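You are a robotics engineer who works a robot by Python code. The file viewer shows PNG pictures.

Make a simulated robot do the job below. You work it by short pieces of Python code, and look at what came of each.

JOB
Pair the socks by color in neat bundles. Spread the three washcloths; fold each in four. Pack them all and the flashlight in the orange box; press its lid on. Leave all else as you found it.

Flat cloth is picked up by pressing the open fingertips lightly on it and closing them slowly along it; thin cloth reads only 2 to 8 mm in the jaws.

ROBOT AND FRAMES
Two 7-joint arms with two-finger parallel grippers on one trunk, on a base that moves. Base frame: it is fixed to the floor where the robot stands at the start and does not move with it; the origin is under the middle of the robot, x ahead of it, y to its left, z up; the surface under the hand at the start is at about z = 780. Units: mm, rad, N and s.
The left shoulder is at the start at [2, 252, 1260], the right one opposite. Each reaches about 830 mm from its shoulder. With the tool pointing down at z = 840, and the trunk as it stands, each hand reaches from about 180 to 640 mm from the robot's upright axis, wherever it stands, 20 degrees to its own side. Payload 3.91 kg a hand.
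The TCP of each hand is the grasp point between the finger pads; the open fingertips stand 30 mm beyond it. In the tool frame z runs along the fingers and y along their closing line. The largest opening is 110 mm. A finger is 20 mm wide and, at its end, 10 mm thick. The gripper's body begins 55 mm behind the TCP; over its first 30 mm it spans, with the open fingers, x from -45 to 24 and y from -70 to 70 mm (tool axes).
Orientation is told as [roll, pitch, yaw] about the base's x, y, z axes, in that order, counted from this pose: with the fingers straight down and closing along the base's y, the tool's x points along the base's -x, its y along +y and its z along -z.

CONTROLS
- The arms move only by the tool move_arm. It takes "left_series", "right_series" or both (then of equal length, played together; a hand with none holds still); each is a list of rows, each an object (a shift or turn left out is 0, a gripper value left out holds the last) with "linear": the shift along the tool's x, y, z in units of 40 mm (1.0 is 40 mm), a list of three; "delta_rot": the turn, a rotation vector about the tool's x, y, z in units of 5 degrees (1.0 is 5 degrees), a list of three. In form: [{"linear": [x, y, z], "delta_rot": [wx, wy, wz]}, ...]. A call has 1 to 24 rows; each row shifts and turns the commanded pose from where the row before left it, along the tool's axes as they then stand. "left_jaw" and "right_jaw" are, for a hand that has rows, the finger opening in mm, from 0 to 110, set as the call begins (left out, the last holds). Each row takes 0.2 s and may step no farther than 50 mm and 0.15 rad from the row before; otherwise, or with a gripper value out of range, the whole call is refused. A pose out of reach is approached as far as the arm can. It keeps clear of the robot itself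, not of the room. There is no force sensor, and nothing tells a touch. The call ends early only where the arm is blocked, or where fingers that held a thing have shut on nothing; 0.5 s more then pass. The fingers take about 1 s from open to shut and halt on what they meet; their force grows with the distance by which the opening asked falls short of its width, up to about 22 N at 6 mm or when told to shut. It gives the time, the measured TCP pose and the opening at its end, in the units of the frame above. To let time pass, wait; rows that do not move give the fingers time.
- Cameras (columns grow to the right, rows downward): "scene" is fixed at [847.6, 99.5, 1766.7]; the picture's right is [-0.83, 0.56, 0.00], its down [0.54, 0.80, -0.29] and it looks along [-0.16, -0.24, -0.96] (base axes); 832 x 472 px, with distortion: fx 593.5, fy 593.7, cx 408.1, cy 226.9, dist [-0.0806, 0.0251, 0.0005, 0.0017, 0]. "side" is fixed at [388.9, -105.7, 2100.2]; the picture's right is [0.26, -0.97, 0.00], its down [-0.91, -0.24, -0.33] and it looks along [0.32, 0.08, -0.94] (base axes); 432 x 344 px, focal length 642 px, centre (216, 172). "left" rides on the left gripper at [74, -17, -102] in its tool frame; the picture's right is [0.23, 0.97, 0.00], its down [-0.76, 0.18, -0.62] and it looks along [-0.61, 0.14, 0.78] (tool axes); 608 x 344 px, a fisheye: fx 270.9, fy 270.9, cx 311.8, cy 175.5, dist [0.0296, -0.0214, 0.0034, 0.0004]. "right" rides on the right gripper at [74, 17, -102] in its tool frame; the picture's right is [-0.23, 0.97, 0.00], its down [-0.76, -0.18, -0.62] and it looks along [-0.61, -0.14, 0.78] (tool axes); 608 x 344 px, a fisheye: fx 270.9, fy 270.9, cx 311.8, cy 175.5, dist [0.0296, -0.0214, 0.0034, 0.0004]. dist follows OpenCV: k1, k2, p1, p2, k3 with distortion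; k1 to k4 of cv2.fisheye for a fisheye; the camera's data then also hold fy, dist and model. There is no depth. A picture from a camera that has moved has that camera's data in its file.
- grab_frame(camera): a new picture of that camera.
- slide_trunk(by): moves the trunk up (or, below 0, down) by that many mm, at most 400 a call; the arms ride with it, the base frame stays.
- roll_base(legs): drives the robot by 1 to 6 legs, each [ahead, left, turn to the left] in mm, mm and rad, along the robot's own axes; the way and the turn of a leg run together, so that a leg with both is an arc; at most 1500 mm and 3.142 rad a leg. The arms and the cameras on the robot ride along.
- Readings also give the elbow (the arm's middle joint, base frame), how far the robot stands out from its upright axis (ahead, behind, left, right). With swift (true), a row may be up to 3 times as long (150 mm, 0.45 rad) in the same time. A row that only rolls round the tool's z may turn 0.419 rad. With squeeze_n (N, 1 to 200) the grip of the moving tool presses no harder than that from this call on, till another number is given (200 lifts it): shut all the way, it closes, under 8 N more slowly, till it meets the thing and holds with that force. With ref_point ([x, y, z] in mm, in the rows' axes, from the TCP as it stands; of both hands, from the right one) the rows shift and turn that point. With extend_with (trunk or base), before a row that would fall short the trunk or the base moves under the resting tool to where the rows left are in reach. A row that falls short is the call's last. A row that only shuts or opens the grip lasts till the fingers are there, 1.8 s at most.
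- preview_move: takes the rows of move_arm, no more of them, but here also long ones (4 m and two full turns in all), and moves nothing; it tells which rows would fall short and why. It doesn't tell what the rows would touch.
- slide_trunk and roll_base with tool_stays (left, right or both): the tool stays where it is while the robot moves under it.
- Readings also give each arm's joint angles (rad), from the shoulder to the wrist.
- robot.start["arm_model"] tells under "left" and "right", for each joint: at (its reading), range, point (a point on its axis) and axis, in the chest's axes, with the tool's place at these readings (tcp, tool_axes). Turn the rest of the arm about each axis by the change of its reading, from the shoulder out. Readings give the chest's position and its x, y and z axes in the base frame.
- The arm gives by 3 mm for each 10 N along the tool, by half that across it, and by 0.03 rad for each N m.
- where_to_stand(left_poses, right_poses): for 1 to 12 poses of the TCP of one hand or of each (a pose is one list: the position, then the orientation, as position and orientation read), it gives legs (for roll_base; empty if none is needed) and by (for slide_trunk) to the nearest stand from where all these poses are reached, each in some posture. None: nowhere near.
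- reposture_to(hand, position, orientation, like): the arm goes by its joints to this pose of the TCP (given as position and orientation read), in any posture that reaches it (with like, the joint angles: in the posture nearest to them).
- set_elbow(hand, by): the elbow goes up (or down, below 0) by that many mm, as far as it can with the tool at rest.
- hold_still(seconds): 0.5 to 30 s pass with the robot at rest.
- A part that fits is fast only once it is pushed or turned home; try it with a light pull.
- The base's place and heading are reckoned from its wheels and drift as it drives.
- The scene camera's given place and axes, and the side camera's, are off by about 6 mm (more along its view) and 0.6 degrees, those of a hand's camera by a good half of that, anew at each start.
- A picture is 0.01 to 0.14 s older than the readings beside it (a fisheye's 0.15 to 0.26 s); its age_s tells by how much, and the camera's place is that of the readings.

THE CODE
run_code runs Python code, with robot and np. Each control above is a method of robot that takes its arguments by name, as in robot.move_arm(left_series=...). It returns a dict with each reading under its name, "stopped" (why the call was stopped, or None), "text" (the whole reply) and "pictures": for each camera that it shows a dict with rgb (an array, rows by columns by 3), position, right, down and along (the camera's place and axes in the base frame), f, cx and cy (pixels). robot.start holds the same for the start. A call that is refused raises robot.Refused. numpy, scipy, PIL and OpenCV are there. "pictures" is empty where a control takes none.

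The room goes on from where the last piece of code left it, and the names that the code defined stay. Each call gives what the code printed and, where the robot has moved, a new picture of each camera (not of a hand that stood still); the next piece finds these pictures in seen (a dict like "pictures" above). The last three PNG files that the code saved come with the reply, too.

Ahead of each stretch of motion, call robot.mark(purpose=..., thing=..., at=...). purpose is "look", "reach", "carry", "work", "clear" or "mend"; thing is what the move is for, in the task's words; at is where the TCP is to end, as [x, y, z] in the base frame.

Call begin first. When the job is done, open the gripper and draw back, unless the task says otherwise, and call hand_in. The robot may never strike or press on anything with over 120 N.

Request:
begin()

```text
The code runs in /workdir/runs/start0.
time: 0.0
left_position: [523.9, 225.2, 1018.4]
left_orientation: [0.0, -0.004, 0.009]
left_grip_width: 109.9
left_joint angles: [1.492, 0.621, -1.414, 1.424, 1.403, -1.585, 0.796]
left_elbow: [284.9, 422.1, 1207.9]
right_position: [335.2, -142.5, 1027.5]
right_orientation: [-0.007, 0.001, 0.002]
right_grip_width: 109.9
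right_joint angles: [1.295, 0.668, -1.272, 2.166, 1.339, -1.785, 1.424]
right_elbow: [263.2, -436.1, 1161.0]
trunk travel left (down, up): [-514.0, 0.0]
robot x, y, heading: [-0.3, 0.4, -0.001]
stands out: [570.0, 280.0, 490.0, 510.0]
chest position: [-17.6, -0.0, 1262.5]
chest axes: [[0.9929, 0.0, -0.1193], [0.0, 1.0, 0.0], [0.1193, 0.0, 0.9929]]
at 0 s; pictures: scene, right, left, side
```

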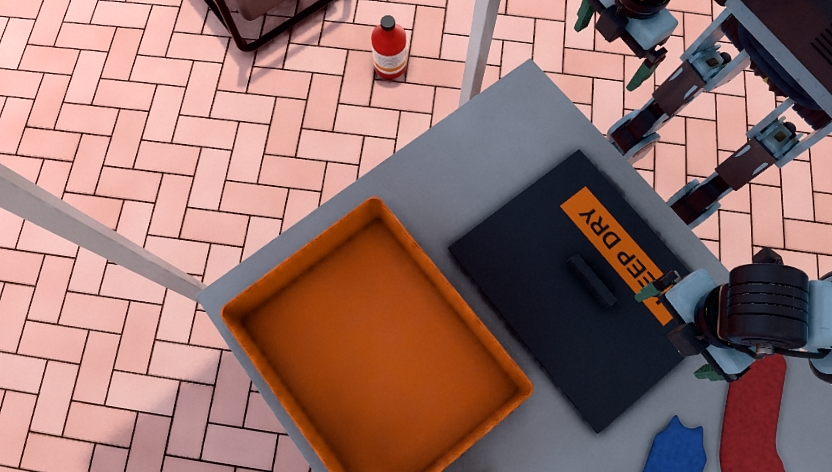

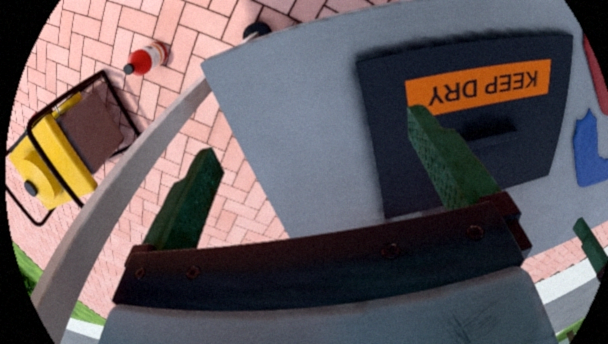

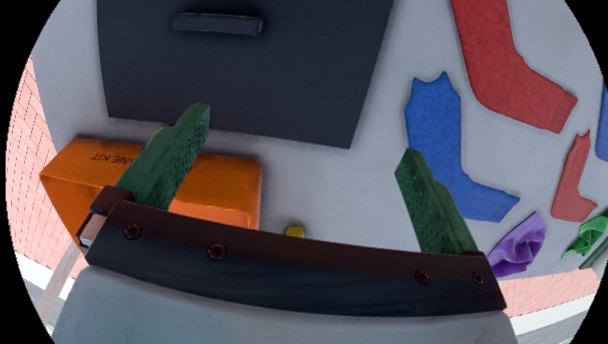

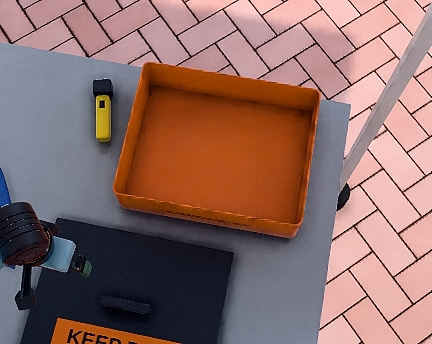

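```python
import numpy as np, cv2, os
from PIL import Image
st=robot.start
print(st.keys())
for k,v in st.items():
    if k not in('pictures','text'): print(k,v)
for k,p in st['pictures'].items():
    print(k,{a:(b.shape if a=='rgb' else b) for a,b in p.items()})
    Image.fromarray(p['rgb']).resize((p['rgb'].shape[1]*2,p['rgb'].shape[0]*2),Image.LANCZOS).save(f'{k}0.png')
print(os.getcwd(), os.listdir('.'))
print([m for m in dir(robot) if not m.startswith('_')])
```

```text
dict_keys(['stopped', 'text', 'time', 'left_position', 'left_orientation', 'left_grip_width', 'left_joint angles', 'left_elbow', 'right_position', 'right_orientation', 'right_grip_width', 'right_joint angles', 'right_elbow', 'trunk travel left (down, up)', 'robot x, y, heading', 'stands out', 'chest position', 'chest axes', 'pictures', 'arm_model'])
stopped None
time 0.0
left_position [523.9, 225.2, 1018.4]
left_orientation [0.0, -0.004, 0.009]
left_grip_width 109.9
left_joint angles [1.492, 0.621, -1.414, 1.424, 1.403, -1.585, 0.796]
left_elbow [284.9, 422.1, 1207.9]
right_position [335.2, -142.5, 1027.5]
right_orientation [-0.007, 0.001, 0.002]
right_grip_width 109.9
right_joint angles [1.295, 0.668, -1.272, 2.166, 1.339, -1.785, 1.424]
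right_elbow [263.2, -436.1, 1161.0]
trunk travel left (down, up) [-514.0, 0.0]
robot x, y, heading [-0.3, 0.4, -0.001]
stands out [570.0, 280.0, 490.0, 510.0]
chest position [-17.6, -0.0, 1262.5]
chest axes [[0.9929, 0.0, -0.1193], [0.0, 1.0, 0.0], [0.1193, 0.0, 0.9929]]
arm_model {'left': {'at': [1.49243, 0.62221, -1.41337, 1.42367, 1.40324, -1.58476, 0.79552], 'range': [[-1.15192, 2.96706], [-0.40143, 2.56563], [-2.56563, 2.56563], [0.03491, 2.51327], [-2.86234, 2.86234], [-2.00713, 2.00713], [-3.00197, 3.00197]], 'point': [[20.0, 182.0, 0.0], [20.0, 252.0, 0.0], [100.9, 310.2, -6.3], [307.2, 421.9, -17.8], [397.3, 373.1, -10.3], [543.2, 225.1, 10.8], [550.0, 225.1, -43.8]], 'axis': [[0.0, -1.0, 0.0], [0.0782, 0.0, 0.9969], [-0.8101, -0.5828, 0.0636], [0.0139, -0.1274, -0.9918], [-0.6985, 0.7085, -0.1008], [-0.7031, -0.7057, -0.0873], [-0.1233, 0.0001, 0.9924]], 'slides': [False, False, False, False, False, False, False], 'tcp': [566.7, 225.1, -177.8], 'tool_axes': [[-0.9923, -0.0081, -0.1232], [-0.008, 1.0, -0.0011], [0.1233, -0.0001, -0.9924]]}, 'right': {'at': [1.29538, 0.66846, -1.27182, 2.1656, 1.33937, -1.78547, 1.42419], 'range': [[-1.15192, 2.96706], [-0.40143, 2.56563], [-2.56563, 2.56563], [0.03491, 2.51327], [-2.86234, 2.86234], [-2.00713, 2.00713], [-3.00197, 3.00197]], 'point': [[20.0, -182.0, 0.0], [20.0, -252.0, 0.0], [95.4, -313.9, -21.3], [290.8, -435.8, -67.4], [331.8, -343.4, -48.9], [355.9, -141.1, -2.7], [362.4, -141.5, -57.3]], 'axis': [[0.0, -1.0, 0.0], [-0.272, 0.0, -0.9623], [0.7552, -0.6198, -0.2134], [0.0842, -0.2312, 0.9693], [0.1152, 0.9684, 0.221], [0.9827, -0.1437, 0.1171], [0.1173, -0.0074, -0.9931]], 'slides': [False, False, False, False, False, False, False], 'tcp': [378.2, -142.5, -191.4], 'tool_axes': [[-0.9931, -0.0025, -0.1173], [-0.0016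, 1.0, -0.0076], [0.1173, -0.0074, -0.9931]]}}
scene {'position': array([ 847.6,   99.5, 1766.7]), 'right': array([-0.8296,  0.5583,  0.    ]), 'down': array([ 0.5351,  0.7951, -0.2854]), 'along': array([-0.1593, -0.2367, -0.9584]), 'f': 593.5, 'cx': 408.1, 'cy': 226.9, 'fy': 593.7, 'dist': array([-0.0806,  0.0251,  0.0005,  0.0017,  0.    ]), 'model': 'radial', 'age_s': 0.102, 'rgb': (472, 832, 3)}
right {'position': array([ 260.2, -124.2, 1128.9]), 'right': array([ 0.224 ,  0.9746, -0.0072]), 'down': array([ 0.7635, -0.1709,  0.6228]), 'along': array([ 0.6058, -0.145 , -0.7823]), 'f': 270.9, 'cx': 311.8, 'cy': 175.5, 'fy': 270.9, 'dist': array([ 0.0296, -0.0214,  0.0034,  0.0004]), 'model': 'fisheye', 'age_s': 0.221, 'rgb': (344, 608, 3)}
left {'position': array([ 449.1,  207.4, 1121.2]), 'right': array([-2.360e-01,  9.718e-01, -4.000e-04]), 'down': array([0.7575, 0.1842, 0.6263]), 'along': array([ 0.6087,  0.1475, -0.7796]), 'f': 270.9, 'cx': 311.8, 'cy': 175.5, 'fy': 270.9, 'dist': array([ 0.0296, -0.0214,  0.0034,  0.0004]), 'model': 'fisheye', 'age_s': 0.178, 'rgb': (344, 608, 3)}
side {'position': array([ 388.9, -105.7, 2100.2]), 'right': array([ 0.2557, -0.9668,  0.    ]), 'down': array([-0.9129, -0.2415, -0.3291]), 'along': array([ 0.3181,  0.0841, -0.9443]), 'f': 641.9, 'cx': 216.0, 'cy': 172.0, 'age_s': 0.122, 'rgb': (344, 432, 3)}
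/workdir/runs/start0 ['now.json', '.link', 'left0.png', '.new', '.mark', 'side0.png', '.shown', 'right0.png', 'scene0.png', 'printed.txt', 'pics']
['Refused', 'start']
at 0 s; pictures: right0.png, left0.png, side0.png
```

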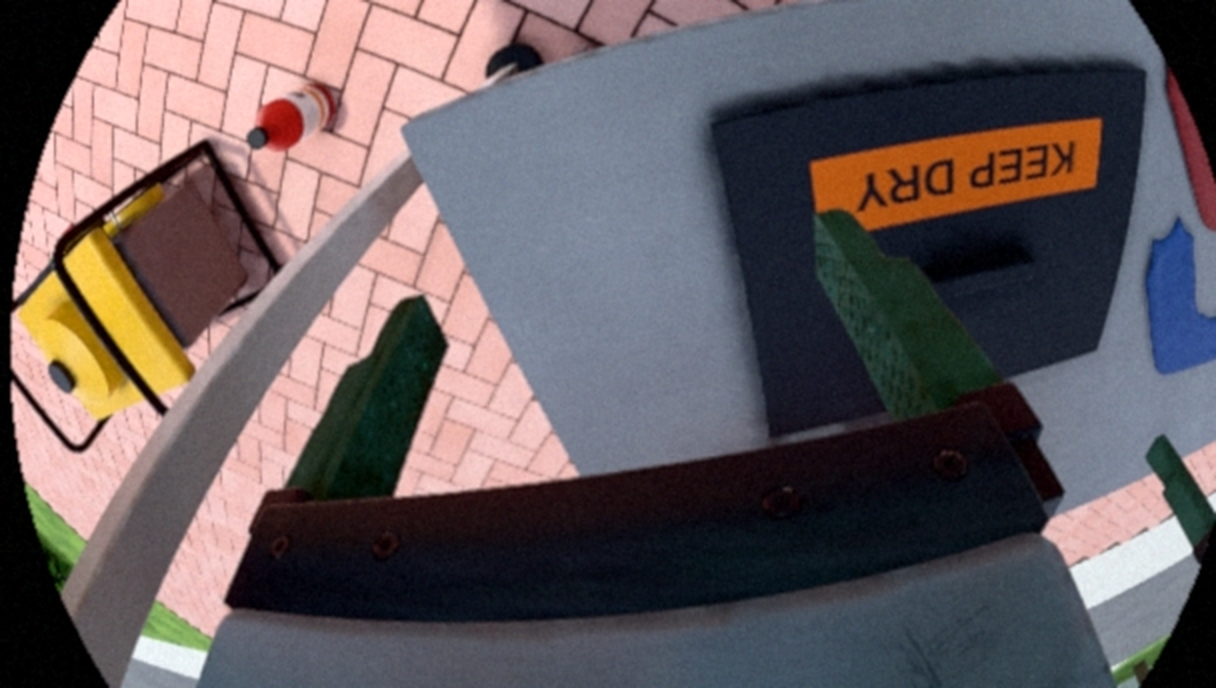

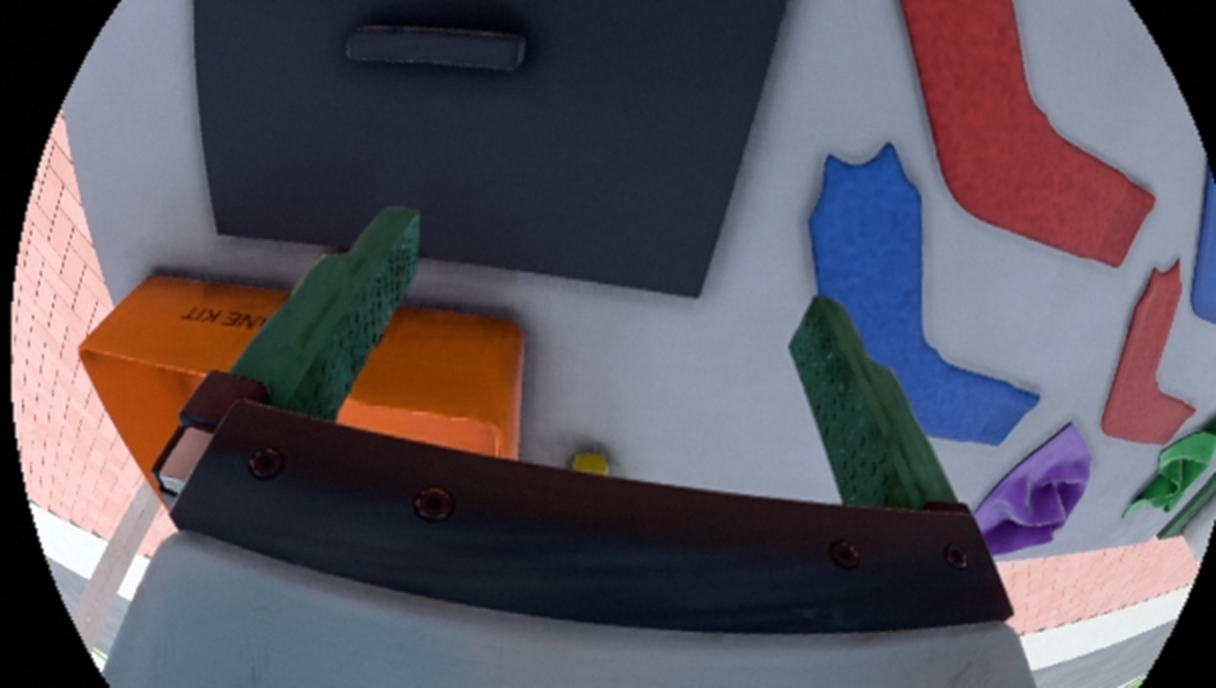

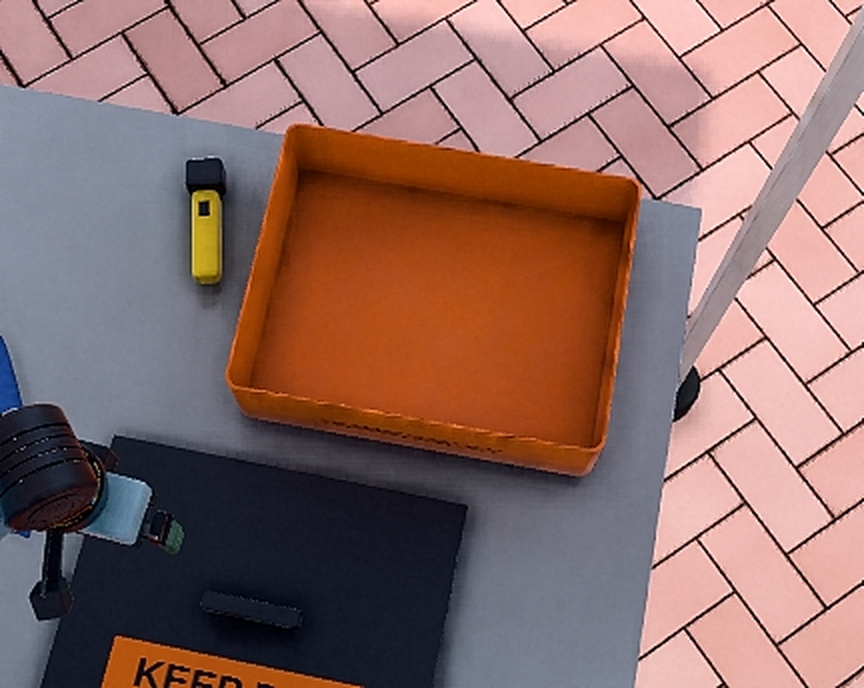

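```python
from scipy.spatial.transform import Rotation as Rot
def camR(p):
    return np.array([p['right'],p['down'],p['along']],float)
def proj(p,P):
    P=np.asarray(P,float); sh=P.shape[:-1]; P=P.reshape(-1,3)
    c=(P-np.asarray(p['position']))@camR(p).T
    f=p['f']; fy=p.get('fy',f); m=p.get('model')
    if m=='fisheye':
        r=np.hypot(c[:,0],c[:,1]); th=np.arctan2(r,c[:,2]); k=p['dist']
        thd=th*(1+k[0]*th**2+k[1]*th**4+k[2]*th**6+k[3]*th**8)
        s=thd/np.maximum(r,1e-9); x=c[:,0]*s; y=c[:,1]*s
        bad=th>1.45
    else:
        x=c[:,0]/c[:,2]; y=c[:,1]/c[:,2]; bad=c[:,2]<=0
        if m=='radial':
            k1,k2,p1,p2,k3=p['dist']; r2=x*x+y*y; bad=bad|(r2>1.2)
            s=1+k1*r2+k2*r2**2+k3*r2**3
            x,y=x*s+2*p1*x*y+p2*(r2+2*x*x), y*s+p1*(r2+2*y*y)+2*p2*x*y
    uv=np.stack([f*x+p['cx'],fy*y+p['cy']],-1); uv[bad]=-1e4
    return uv.reshape(sh+(2,))
def ray(p,u,v):
    f=p['f']; fy=p.get('fy',f); m=p.get('model')
    x=(u-p['cx'])/f; y=(v-p['cy'])/fy
    if m=='fisheye':
        thd=np.hypot(x,y); k=p['dist']; th=thd
        for _ in range(30):
            th=thd/(1+k[0]*th**2+k[1]*th**4+k[2]*th**6+k[3]*th**8)
        s=np.sin(th)/max(thd,1e-9); d=np.array([x*s,y*s,np.cos(th)])
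    else:
        if m=='radial':
            K=np.array([[1,0,0],[0,1,0],[0,0,1.]])
            x,y=cv2.undistortPoints(np.array([[[x,y]]],float),K,np.asarray(p['dist'],float))[0,0]
        d=np.array([x,y,1.])
    d=camR(p).T@d
    return d/np.linalg.norm(d)
def hit(p,u,v,z=780):
    d=ray(p,u,v); o=np.asarray(p['position'],float)
    return o+d*(z-o[2])/d[2]
def tri(obs):
    A=np.zeros((3,3));b=np.zeros(3);L=[]
    for p,u,v in obs:
        d=ray(p,u,v);o=np.asarray(p['position'],float);M=np.eye(3)-np.outer(d,d);A+=M;b+=M@o;L.append((M,o))
    X=np.linalg.solve(A,b)
    return X.round(1),[round(float(np.linalg.norm(M@(X-o))),1) for M,o in L]
def ortho(p,xr,yr,z=780,s=1.0,grid=100,name=None):
    # image: up = +x, left = +y
    xs=np.arange(xr[1],xr[0],-1/s); ys=np.arange(yr[1],yr[0],-1/s)
    X,Y=np.meshgrid(xs,ys,indexing='ij')
    uv=proj(p,np.stack([X,Y,np.full_like(X,z)],-1)).astype(np.float32)
    im=cv2.remap(p['rgb'],uv[...,0],uv[...,1],cv2.INTER_CUBIC)
    im=np.ascontiguousarray(im)
    if grid:
        ov=im.copy()
        for x in range(int(np.ceil(xr[0]/grid))*grid,int(xr[1])+1,grid):
            r=int(round((xr[1]-x)*s)); cv2.line(ov,(0,r),(im.shape[1],r),(255,255,255),1)
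        for y in range(int(np.ceil(yr[0]/grid))*grid,int(yr[1])+1,grid):
            c=int(round((yr[1]-y)*s)); cv2.line(ov,(c,0),(c,im.shape[0]),(255,255,255),1)
        im=cv2.addWeighted(im,0.72,ov,0.28,0)
        for x in range(int(np.ceil(xr[0]/grid))*grid,int(xr[1])+1,grid):
            r=int(round((xr[1]-x)*s)); cv2.putText(im,str(x),(2,r-2),0,0.42,(255,255,0),1,cv2.LINE_AA)
        for y in range(int(np.ceil(yr[0]/grid))*grid,int(yr[1])+1,grid):
            c=int(round((yr[1]-y)*s)); cv2.putText(im,str(y),(c+2,12),0,0.42,(0,255,255),1,cv2.LINE_AA)
    if name: Image.fromarray(im).save(name)
    return im
P0=st['pictures']
ortho(P0['left'],(150,1150),(-350,1350),s=0.8,name='a.png')
ortho(P0['scene'],(150,1150),(-450,650),s=0.9,name='b.png')
ortho(P0['side'],(150,1150),(-450,650),s=0.9,name='c.png')
```

```text
at 0 s; pictures: a.png, b.png, c.png
```

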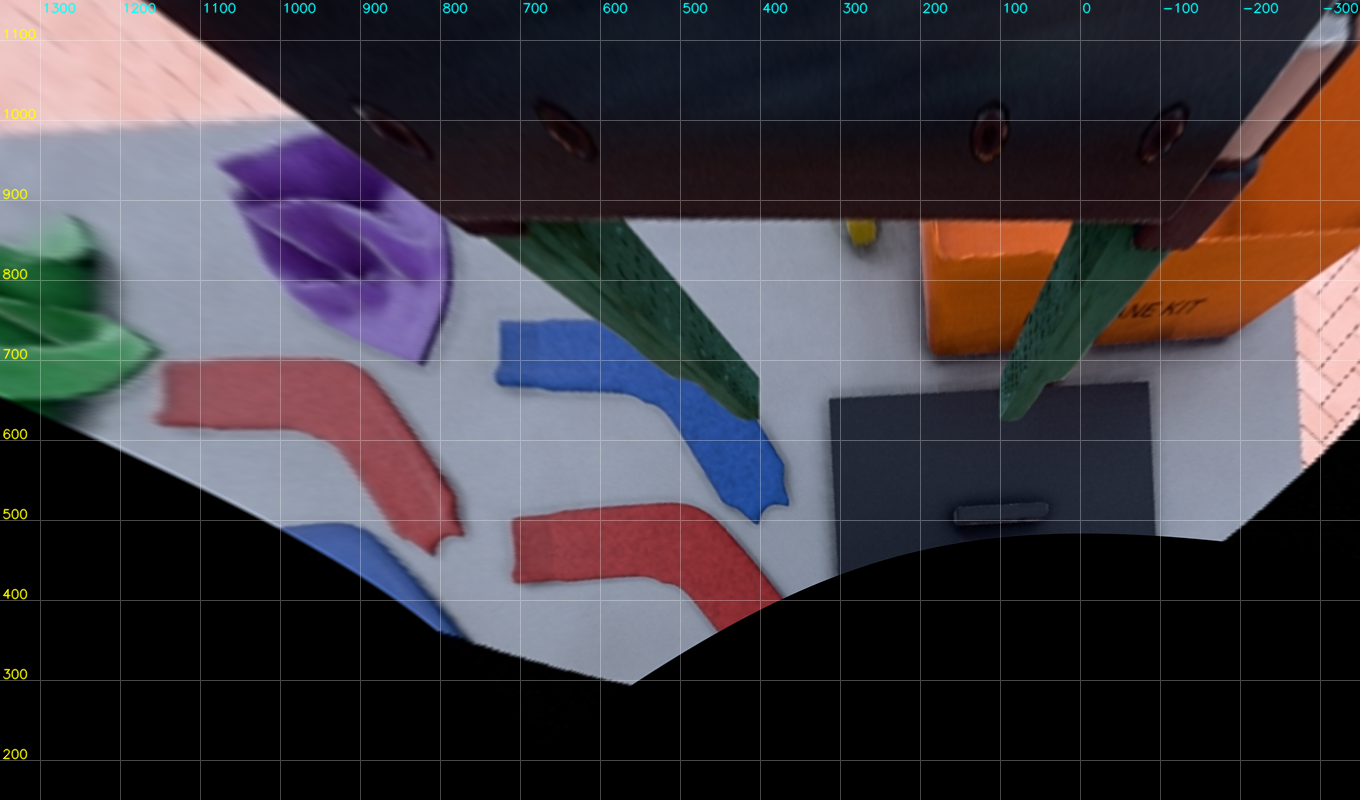

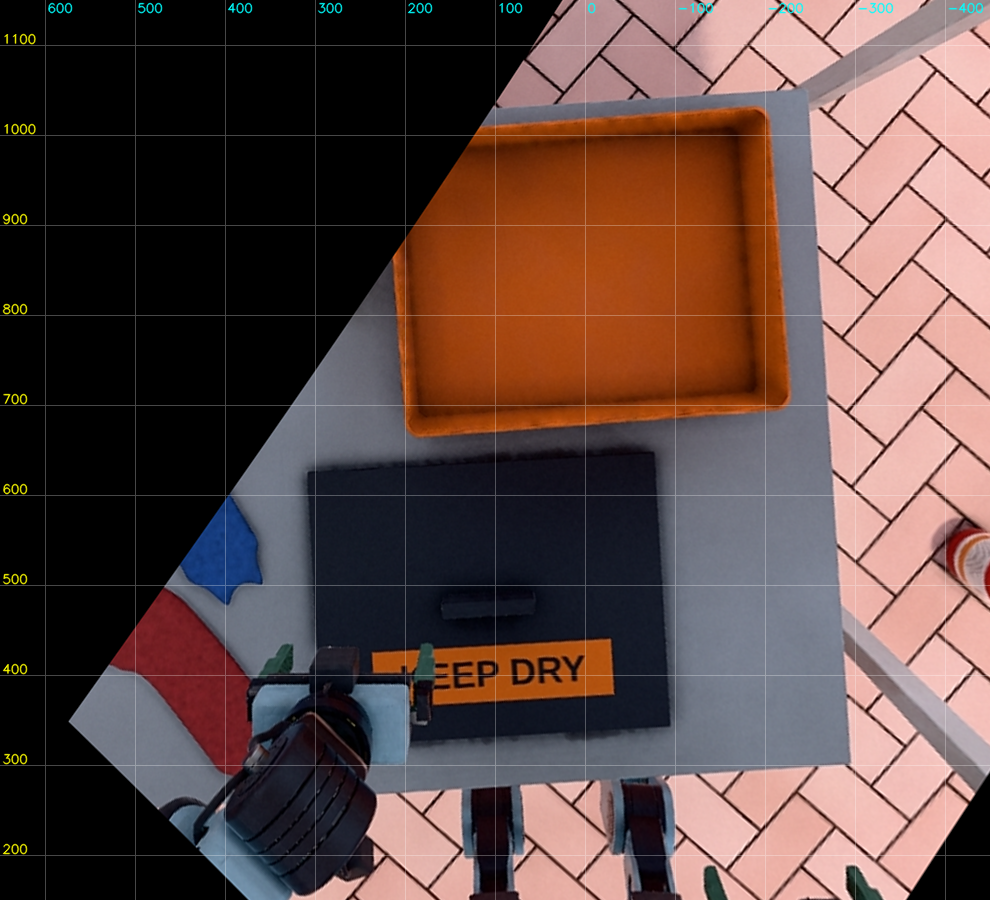

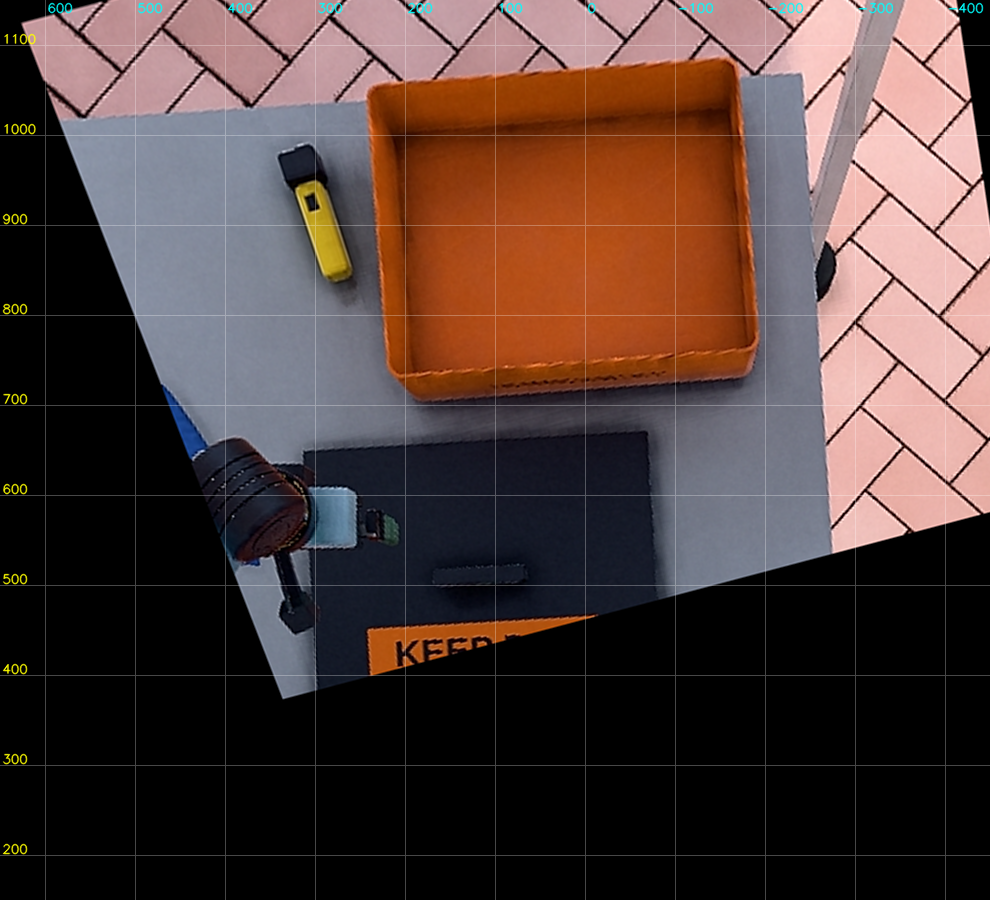

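```python
R0=np.diag([-1.,1.,-1.])
def ori2R(o): return Rot.from_euler('xyz',o).as_matrix()@R0
def R2ori(R): return Rot.from_matrix(R@R0.T).as_euler('xyz')
# check with camera
for h in('left','right'):
    R=ori2R(st[h+'_orientation']); off=np.array([74,-17 if h=='left' else 17,-102.])
    print(np.array(st[h+'_position'])+R@off, P0[h]['position'])
for pose in ([865,20,930,0,0,0],[865,20,830,0,0,0],[900,290,815,0,0,0],[750,520,810,0,0,0],[700,300,810,0,0,0],[650,250,810,0,0,0]):
    r=robot.where_to_stand(left_poses=[pose]); print(pose,{k:v for k,v in r.items() if k!='pictures'})
# triangulate table / box features
S,D=P0['scene'],P0['side']
print('table corner',tri([(S,198,295),(D,350.5,104)]))
print('box near right rim',tri([(S,375,197),(D,301,225)]))
print('box far right rim',tri([(S,221,310),(D,319,90)]))
print('box near left rim',tri([(S,532,392),(D,114,192)]))
print('lid far right',tri([(S,448,248),(D,233.5,253),(P0['left'],108,117)]))
print('lid far left',tri([(S,598,433),(D,57,218),(P0['left'],350,148.5)]))
print('knee',hit(S,620,135,600),hit(S,620,135,500),hit(S,620,135,400))
```

```text
[ 449.6486045   207.53103087 1120.10318479] [ 449.1  207.4 1121.2]
[ 261.26663615 -124.93425383 1129.45245103] [ 260.2 -124.2 1128.9]
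[865, 20, 930, 0, 0, 0] {'stopped': None, 'text': 'legs: [[225.0, 75.0, 0.0], [0.0, 0.0, -0.524]]\nby: -100.0', 'legs': [[225.0, 75.0, 0.0], [0.0, 0.0, -0.524]], 'by': -100.0}
[865, 20, 830, 0, 0, 0] {'stopped': None, 'text': 'legs: [[150.0, 0.0, 0.0], [0.0, 0.0, -1.047]]\nby: -100.0', 'legs': [[150.0, 0.0, 0.0], [0.0, 0.0, -1.047]], 'by': -100.0}
[900, 290, 815, 0, 0, 0] {'stopped': None, 'text': 'legs: [[225.0, 75.0, 0.0], [0.0, 0.0, -0.524]]\nby: -100.0', 'legs': [[225.0, 75.0, 0.0], [0.0, 0.0, -0.524]], 'by': -100.0}
[750, 520, 810, 0, 0, 0] {'stopped': None, 'text': 'legs: [[225.0, 150.0, 0.0]]\nby: -100.0', 'legs': [[225.0, 150.0, 0.0]], 'by': -100.0}
[700, 300, 810, 0, 0, 0] {'stopped': None, 'text': 'legs: [[150.0, 0.0, 0.0]]\nby: -100.0', 'legs': [[150.0, 0.0, 0.0]], 'by': -100.0}
[650, 250, 810, 0, 0, 0] {'stopped': None, 'text': 'legs: [[75.0, 0.0, 0.0]]\nby: -200.0', 'legs': [[75.0, 0.0, 0.0]], 'by': -200.0}
table corner (array([1040.9, -231.8,  826.6]), [5.2, 5.2])
box near right rim (array([ 723.5, -180.4,  918.2]), [3.5, 3.5])
box far right rim (array([1000.1, -154.9,  936.1]), [3.5, 3.5])
box near left rim (array([697.6, 182.4, 914.7]), [2.3, 2.3])
lid far right (array([658.8, -68.5, 806.2]), [5.6, 5.7, 3.7])
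lid far left (array([634.5, 302.6, 814.3]), [2.9, 6.0, 4.1])
knee [ 155.17742494 -104.57121006  600.        ] [  95.82861419 -122.06252832  500.        ] [  36.47980344 -139.55384657  400.        ]
at 0 s; pictures: scene, side
```

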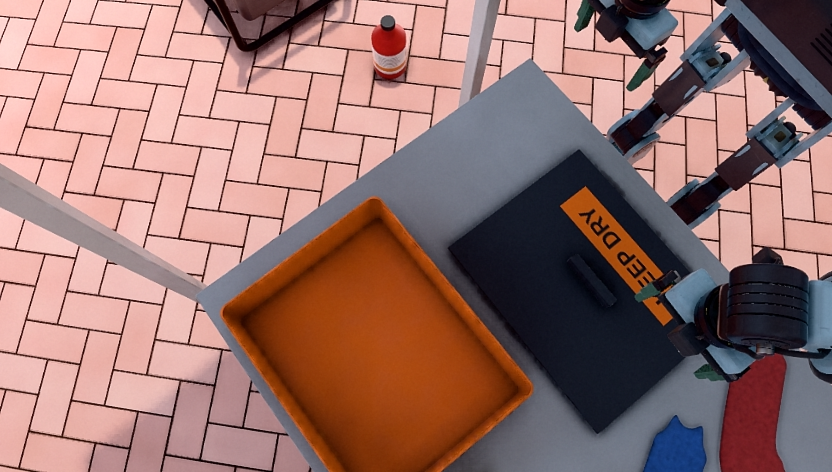

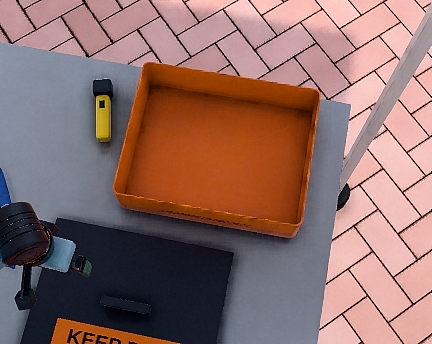

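View /workdir/runs/start0/scene0.png

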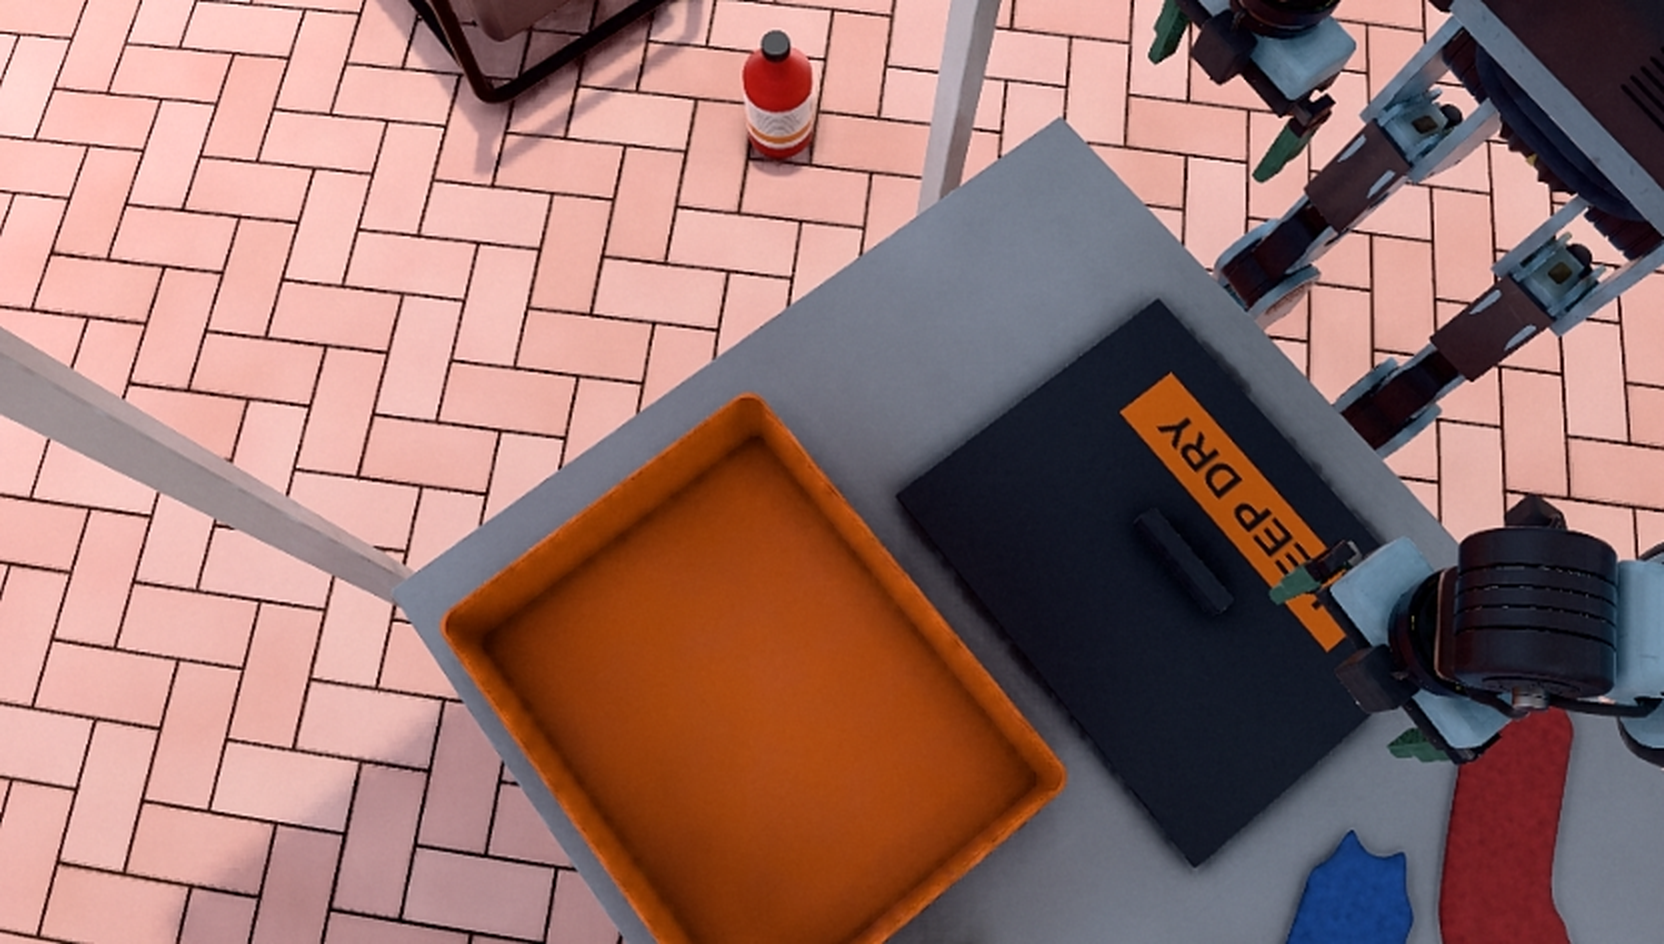

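```python
from scipy.spatial.transform import Slerp
CMD={h:(np.array(st[h+'_position'],float),ori2R(st[h+'_orientation'])) for h in('left','right')}
LAST=dict(st)
def meas(h,r=None):
    r=r or LAST
    return np.array(r[h+'_position'],float),ori2R(r[h+'_orientation'])
def sync(hs=('left','right')):
    for h in hs: CMD[h]=meas(h)
def rep(r):
    global LAST
    LAST.update({k:v for k,v in r.items() if k!='pictures'})
    s=f"t={r.get('time')} stopped={r.get('stopped')}"
    for h in('left','right'):
        if h+'_position' in r: s+=f"\n {h}: {r[h+'_position']} {r[h+'_orientation']} w={r[h+'_grip_width']} err={(np.array(r[h+'_position'])-CMD[h][0]).round(1)}"
    s+=f"\n base {r.get('robot x, y, heading')}"
    print(s)
    return r
def D2(yaw=0,tilt=0,taz=None):
    # tool pointing down, yaw deg; tilt deg of the fingers toward azimuth taz (deg, default yaw)
    R=Rot.from_euler('z',yaw,degrees=True).as_matrix()@R0
    if tilt:
        a=np.radians(yaw if taz is None else taz)
        ax=np.array([np.sin(a),-np.cos(a),0])
        R=Rot.from_rotvec(ax*np.radians(tilt)).as_matrix()@R
    return R
def rows_from(start,poses):
    rows=[];p,R=start
    for q,Q in poses:
        rows.append({'linear':(R.T@(np.asarray(q,float)-p)/40).tolist(),'delta_rot':(Rot.from_matrix(R.T@Q).as_rotvec()/np.radians(5)).tolist()})
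        p,R=np.asarray(q,float),Q
    return rows
def seg(a,b,n):
    rv=Rot.from_matrix(a[1].T@b[1]).as_rotvec()
    return [(a[0]+(np.asarray(b[0],float)-a[0])*i/n, a[1]@Rot.from_rotvec(rv*i/n).as_matrix()) for i in range(1,n+1)]
def nseg(a,b,v):
    return max(1,int(np.ceil(max(np.linalg.norm(np.asarray(b[0])-a[0])/v,Rot.from_matrix(a[1].T@b[1]).magnitude()/0.14)-1e-6)))
def plan(L=None,Rr=None,v=45):
    W={h:w for h,w in(('left',L),('right',Rr)) if w}
    n=len(next(iter(W.values()))); vs=v if hasattr(v,'__len__') else [v]*n
    cur={h:CMD[h] for h in W}; out={h:[] for h in W}
    for i in range(n):
        tg={h:(np.asarray(W[h][i][0],float),cur[h][1] if W[h][i][1] is None else W[h][i][1]) for h in W}
        k=max(nseg(cur[h],tg[h],vs[i]) for h in W)
        for h in W: out[h]+=seg(cur[h],tg[h],k); cur[h]=tg[h]
    return out
def go(L=None,Rr=None,v=45,lj=None,rj=None,quiet=False,**kw):
    out=plan(L,Rr,v); n=len(next(iter(out.values()))); r=None
    nch=int(np.ceil(n/24)); sz=int(np.ceil(n/nch))
    for i in range(0,n,sz):
        a=dict(kw)
        for h in out:
            a[h+'_series']=rows_from(CMD[h],out[h][i:i+sz])
        if i==0:
            if lj is not None: a['left_jaw']=lj
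            if rj is not None: a['right_jaw']=rj
        r=robot.move_arm(**a)
        for h in out: CMD[h]=out[h][i:i+sz][-1]
        if r['stopped']:
            rep(r); print(r['text'][:600]); sync(list(out)); return r
    if quiet: LAST.update({k:v for k,v in r.items() if k!='pictures'})
    else: rep(r)
    return r
def pv(L=None,Rr=None):
    a={}
    for h,w in(('left',L),('right',Rr)):
        if w:
            ps=[];R=CMD[h][1]
            for q,Q in w:
                R=R if Q is None else Q; ps.append((q,R))
            a[h+'_series']=rows_from(CMD[h],ps)
    r=robot.preview_move(**a); print(r['text']); return r
# virtual camera
CAMT={}
for h in('left','right'):
    p,R=CMD[h]; CAMT[h]=(R.T@(P0[h]['position']-p), camR(P0[h])@R)
def vcam(h,p,R,rgb=None):
    c=dict(P0[h]); o,A=CAMT[h]; A=A@R.T
    c.update(position=np.asarray(p,float)+R@o,right=A[0],down=A[1],along=A[2])
    if rgb is not None:c['rgb']=rgb
    return c
c=vcam('left',[300,430,1250],D2(25))
a=ortho(c,(-400,1200),(-200,2200),z=780,s=0.4,grid=200); b=ortho(c,(-400,1200),(-200,2200),z=0,s=0.4,grid=200)
Image.fromarray(np.vstack([a,b])).save('a.png')
pv(L=[([300,430,1250],D2(25))]);
for z in (700,800,900,1000): print(z,hit(S,727,0,z),hit(S,832,105,z),hit(S,775,85,z))
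```

```text
every row is in reach
700 [-198.35866316 -204.86641883  700.        ] [-207.54526165  107.76072209  700.        ] [-136.76713928    6.50619304  700.        ]
800 [-100.30310272 -176.33295873  800.        ] [-108.62848452  106.98630359  800.        ] [-44.48560377  15.22409001 800.        ]
900 [  -2.24754229 -147.79949864  900.        ] [ -9.71170739 106.2118851  900.        ] [ 47.79593174  23.94198698 900.        ]
1000 [  95.80801815 -119.26603854 1000.        ] [  89.20506974  105.4374666  1000.        ] [ 140.07746725   32.65988395 1000.        ]
at 0 s; pictures: scene, side, a.png
```

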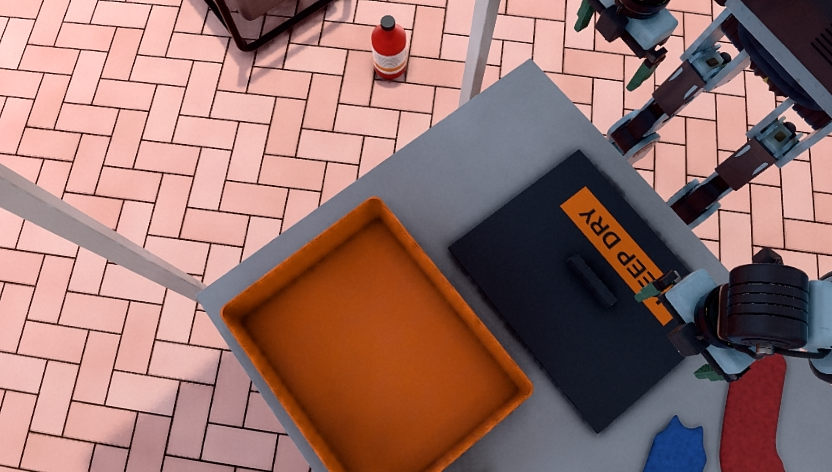

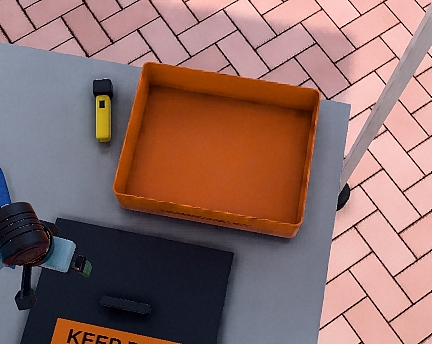

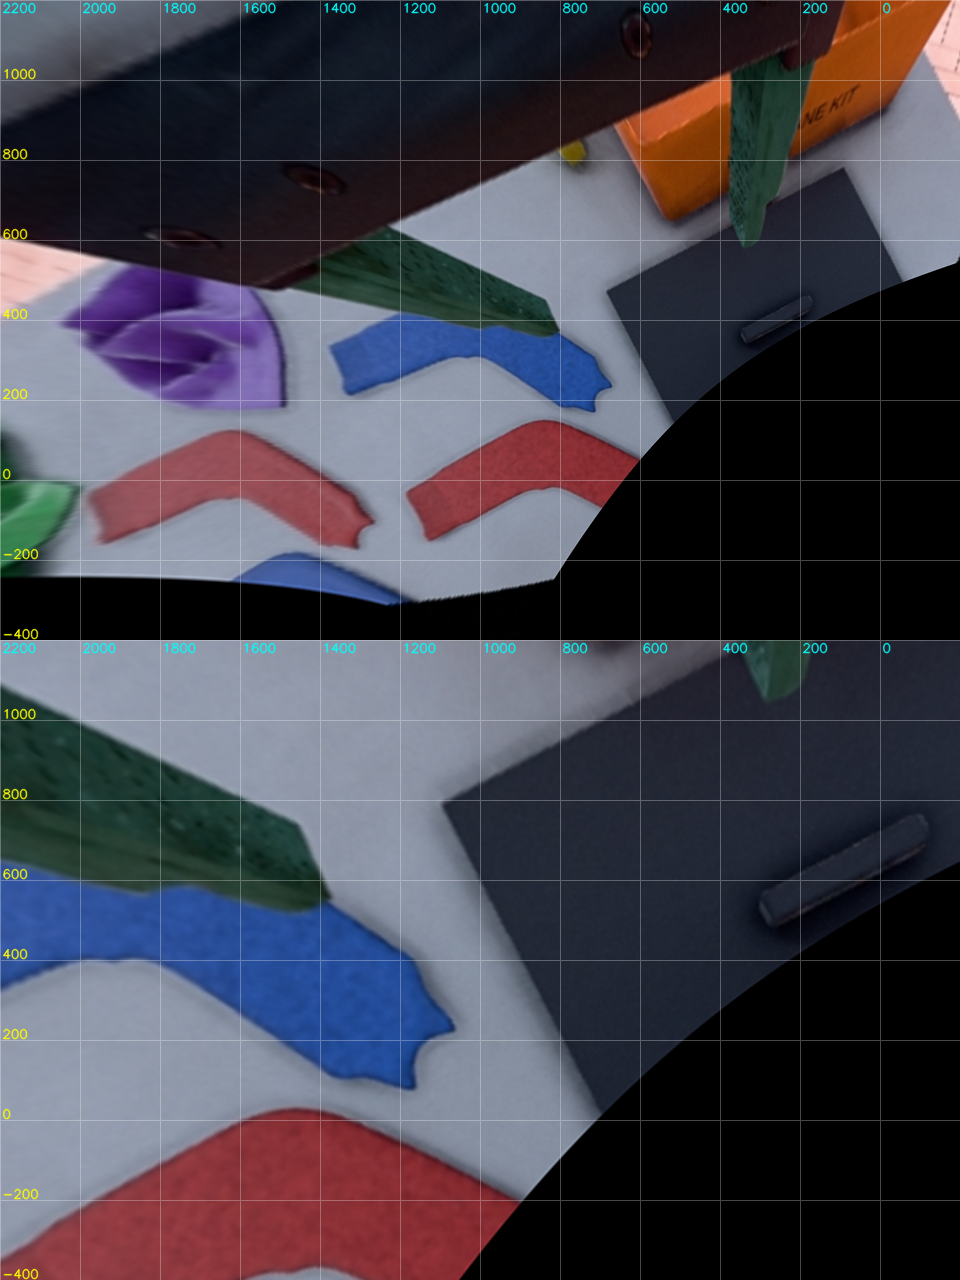

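```python
robot.mark(purpose='look',thing='socks, washcloths and the floor to the left',at=[320,440,1220])
r=go(L=[([320,440,1220],D2(45))])
c=r['pictures']['left']; P1=r['pictures']
def big(c,name,s=2): Image.fromarray(c['rgb']).resize((int(c['rgb'].shape[1]*s),int(c['rgb'].shape[0]*s)),Image.LANCZOS).save(name)
big(c,'b.png')
ortho(c,(0,1100),(0,1900),s=0.7,name='a.png');
```

```text
t=2.2 stopped=None
 left: [320.2, 440.0, 1220.3] [-0.002, 0.0, 0.785] w=109.9 err=[0.2 0.  0.3]
 right: [335.7, -142.8, 1027.0] [-0.007, 0.003, 0.002] w=109.9 err=[ 0.5 -0.3 -0.5]
 base [-0.2, 0.4, -0.001]
Traceback (most recent call last):
  File "code5", line 4, in <module>
    c=r['pictures']['left']; P1=r['pictures']
      ~~~~~~~~~~~~~^^^^^^^^
KeyError: 'left'
at 2 s; pictures: scene, left, side
```

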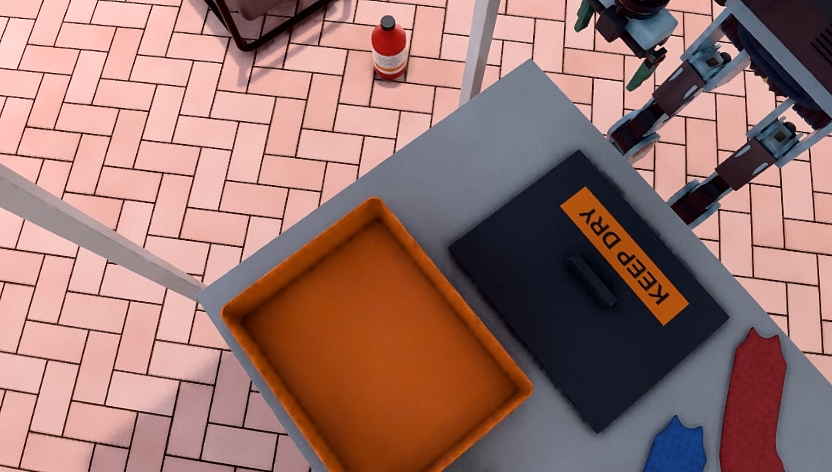

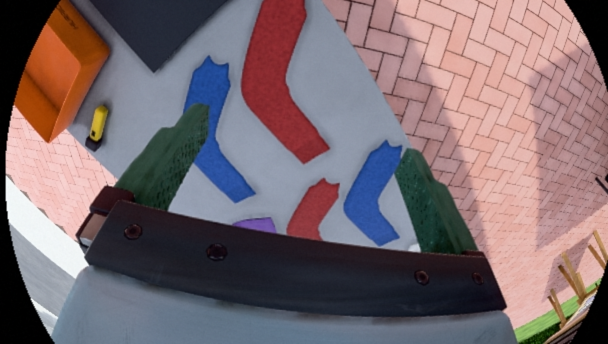

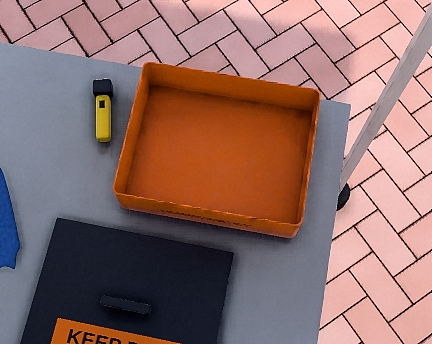

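```python
def big(c,name,s=2): Image.fromarray(c['rgb']).resize((int(c['rgb'].shape[1]*s),int(c['rgb'].shape[0]*s)),Image.LANCZOS).save(name)
def grab(cam,n=1):
    cs=[robot.grab_frame(camera=cam)['pictures'][cam] for _ in range(n)]
    c=dict(cs[-1]); c['rgb']=np.mean([x['rgb'] for x in cs],0).round().astype(np.uint8); return c
P1=dict(seen); c=grab('left',3); P1['left']=c
big(c,'b.png')
ortho(c,(100,1100),(0,1500),s=0.9,name='a.png');
ortho(c,(-800,1100),(0,2400),z=0,s=0.4,grid=200,name='c.png');
```

```text
at 2 s; pictures: b.png, a.png, c.png
```

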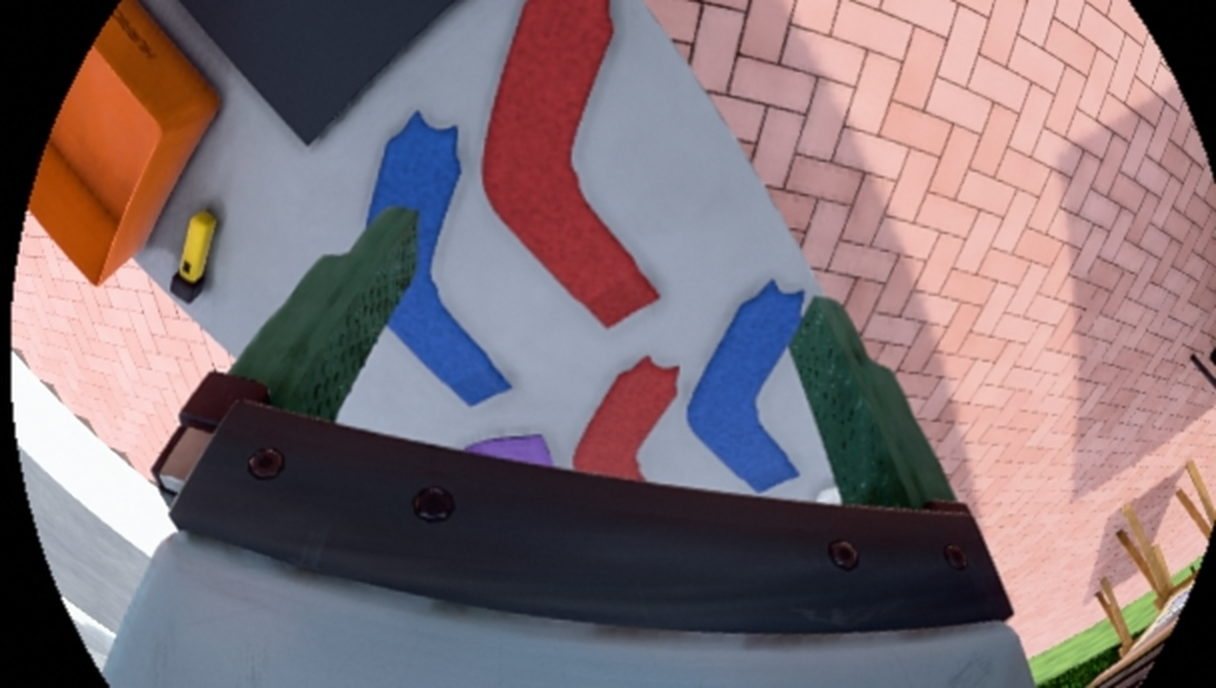

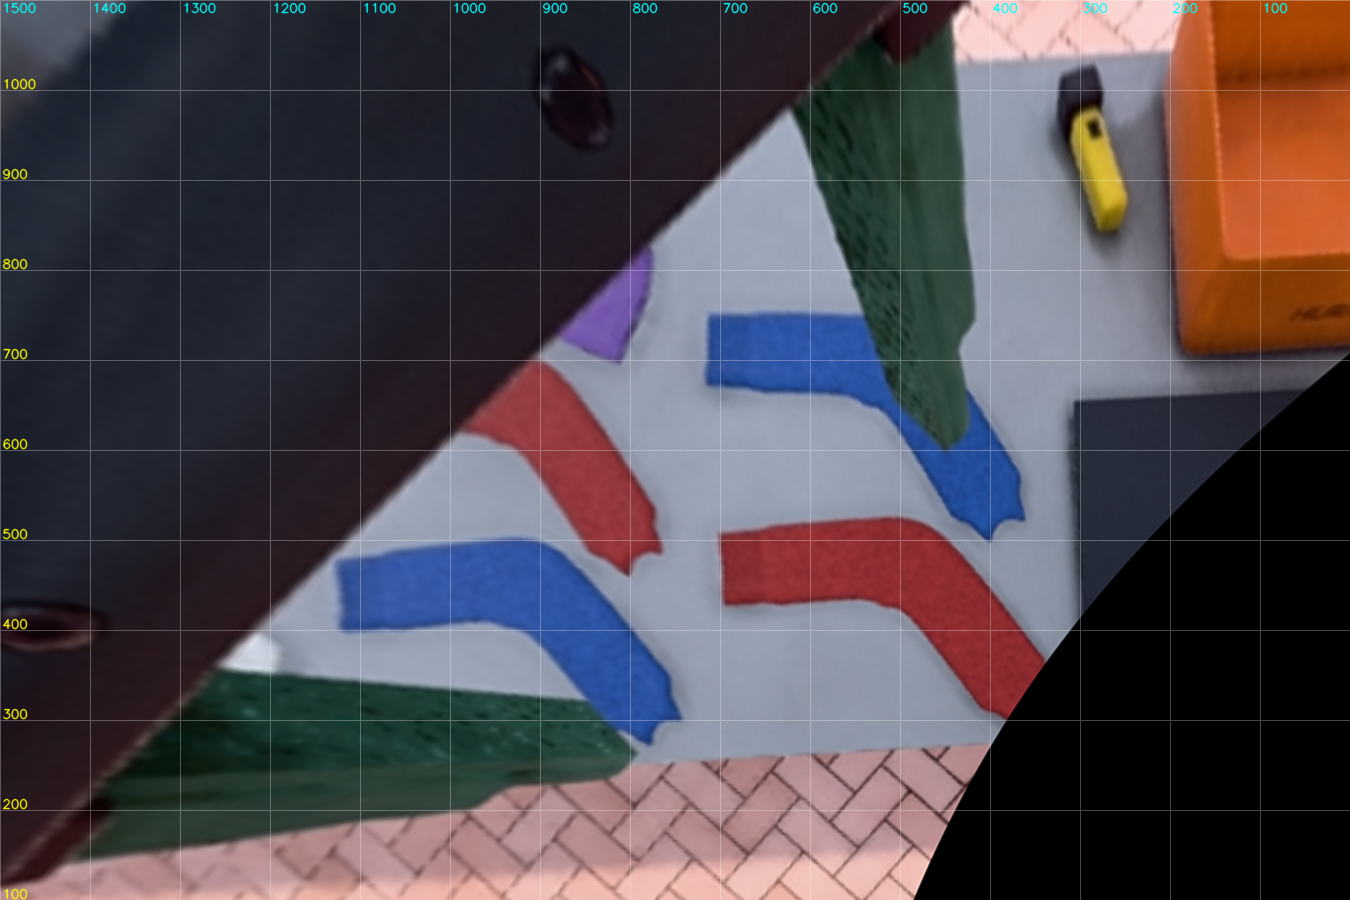

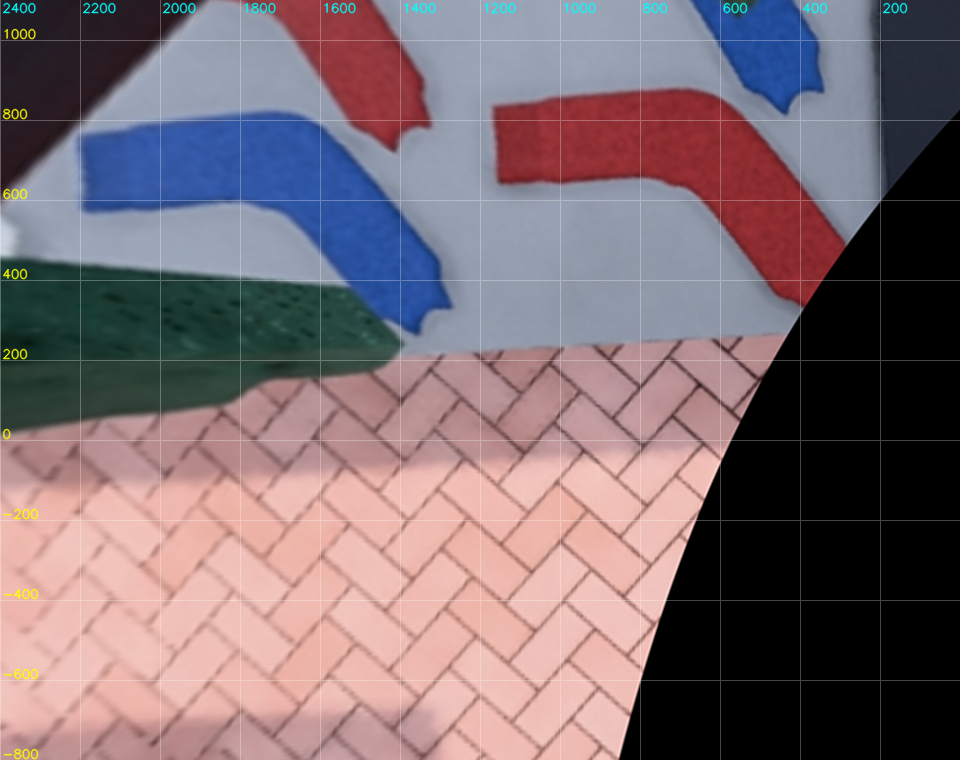

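```python
robot.mark(purpose='reach',thing='socks',at=[320,440,1110])
Sbefore=grab('scene',3); ch0=(np.array(LAST['chest position']),np.array(LAST['chest axes']))
r=robot.slide_trunk(by=-110); rep(r); sync(); print(r['text'])
Safter=grab('scene',3); ch1=(np.array(LAST['chest position']),np.array(LAST['chest axes']))
def crop(c,x0,y0,x1,y1,s): return cv2.resize(c['rgb'][y0:y1,x0:x1],None,fx=s,fy=s,interpolation=cv2.INTER_CUBIC)
Image.fromarray(np.hstack([crop(Sbefore,590,0,832,260,3),crop(Safter,590,0,832,260,3)])).save('a.png')
```

```text
t=3.7 stopped=the arm was blocked; the commanded pose is now the measured one
 left: [322.3, 439.8, 1153.1] [0.016, 0.014, 0.785] w=109.9 err=[  2.3  -0.2 -66.9]
 right: [332.2, -142.8, 959.4] [-0.006, 0.026, 0.002] w=109.9 err=[ -3.   -0.3 -68.1]
 base [-0.4, 0.4, -0.001]
time: 3.7
left_position: [322.3, 439.8, 1153.1]
left_orientation: [0.016, 0.014, 0.785]
left_grip_width: 109.9
left_joint angles: [1.89, 1.524, -1.093, 2.11, 1.836, -1.986, 1.428]
left_elbow: [85.1, 582.9, 1217.1]
right_position: [332.2, -142.8, 959.4]
right_orientation: [-0.006, 0.026, 0.002]
right_grip_width: 109.9
right_joint angles: [1.304, 0.644, -1.124, 2.288, 1.267, -1.92, 1.485]
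right_elbow: [282.8, -429.9, 1055.0]
trunk travel left (down, up): [-461.0, 54.0]
robot x, y, heading: [-0.4, 0.4, -0.001]
stands out: [390.0, 280.0, 650.0, 500.0]
chest position: [22.1, -0.1, 1210.3]
chest axes: [[0.946, -0.0002, -0.3242], [0.0002, 1.0, 0.0001], [0.3242, -0.0001, 0.946]]
stopped: the arm was blocked; the commanded pose is now the measured one
at 4 s; pictures: scene, right, left, side, a.png
```

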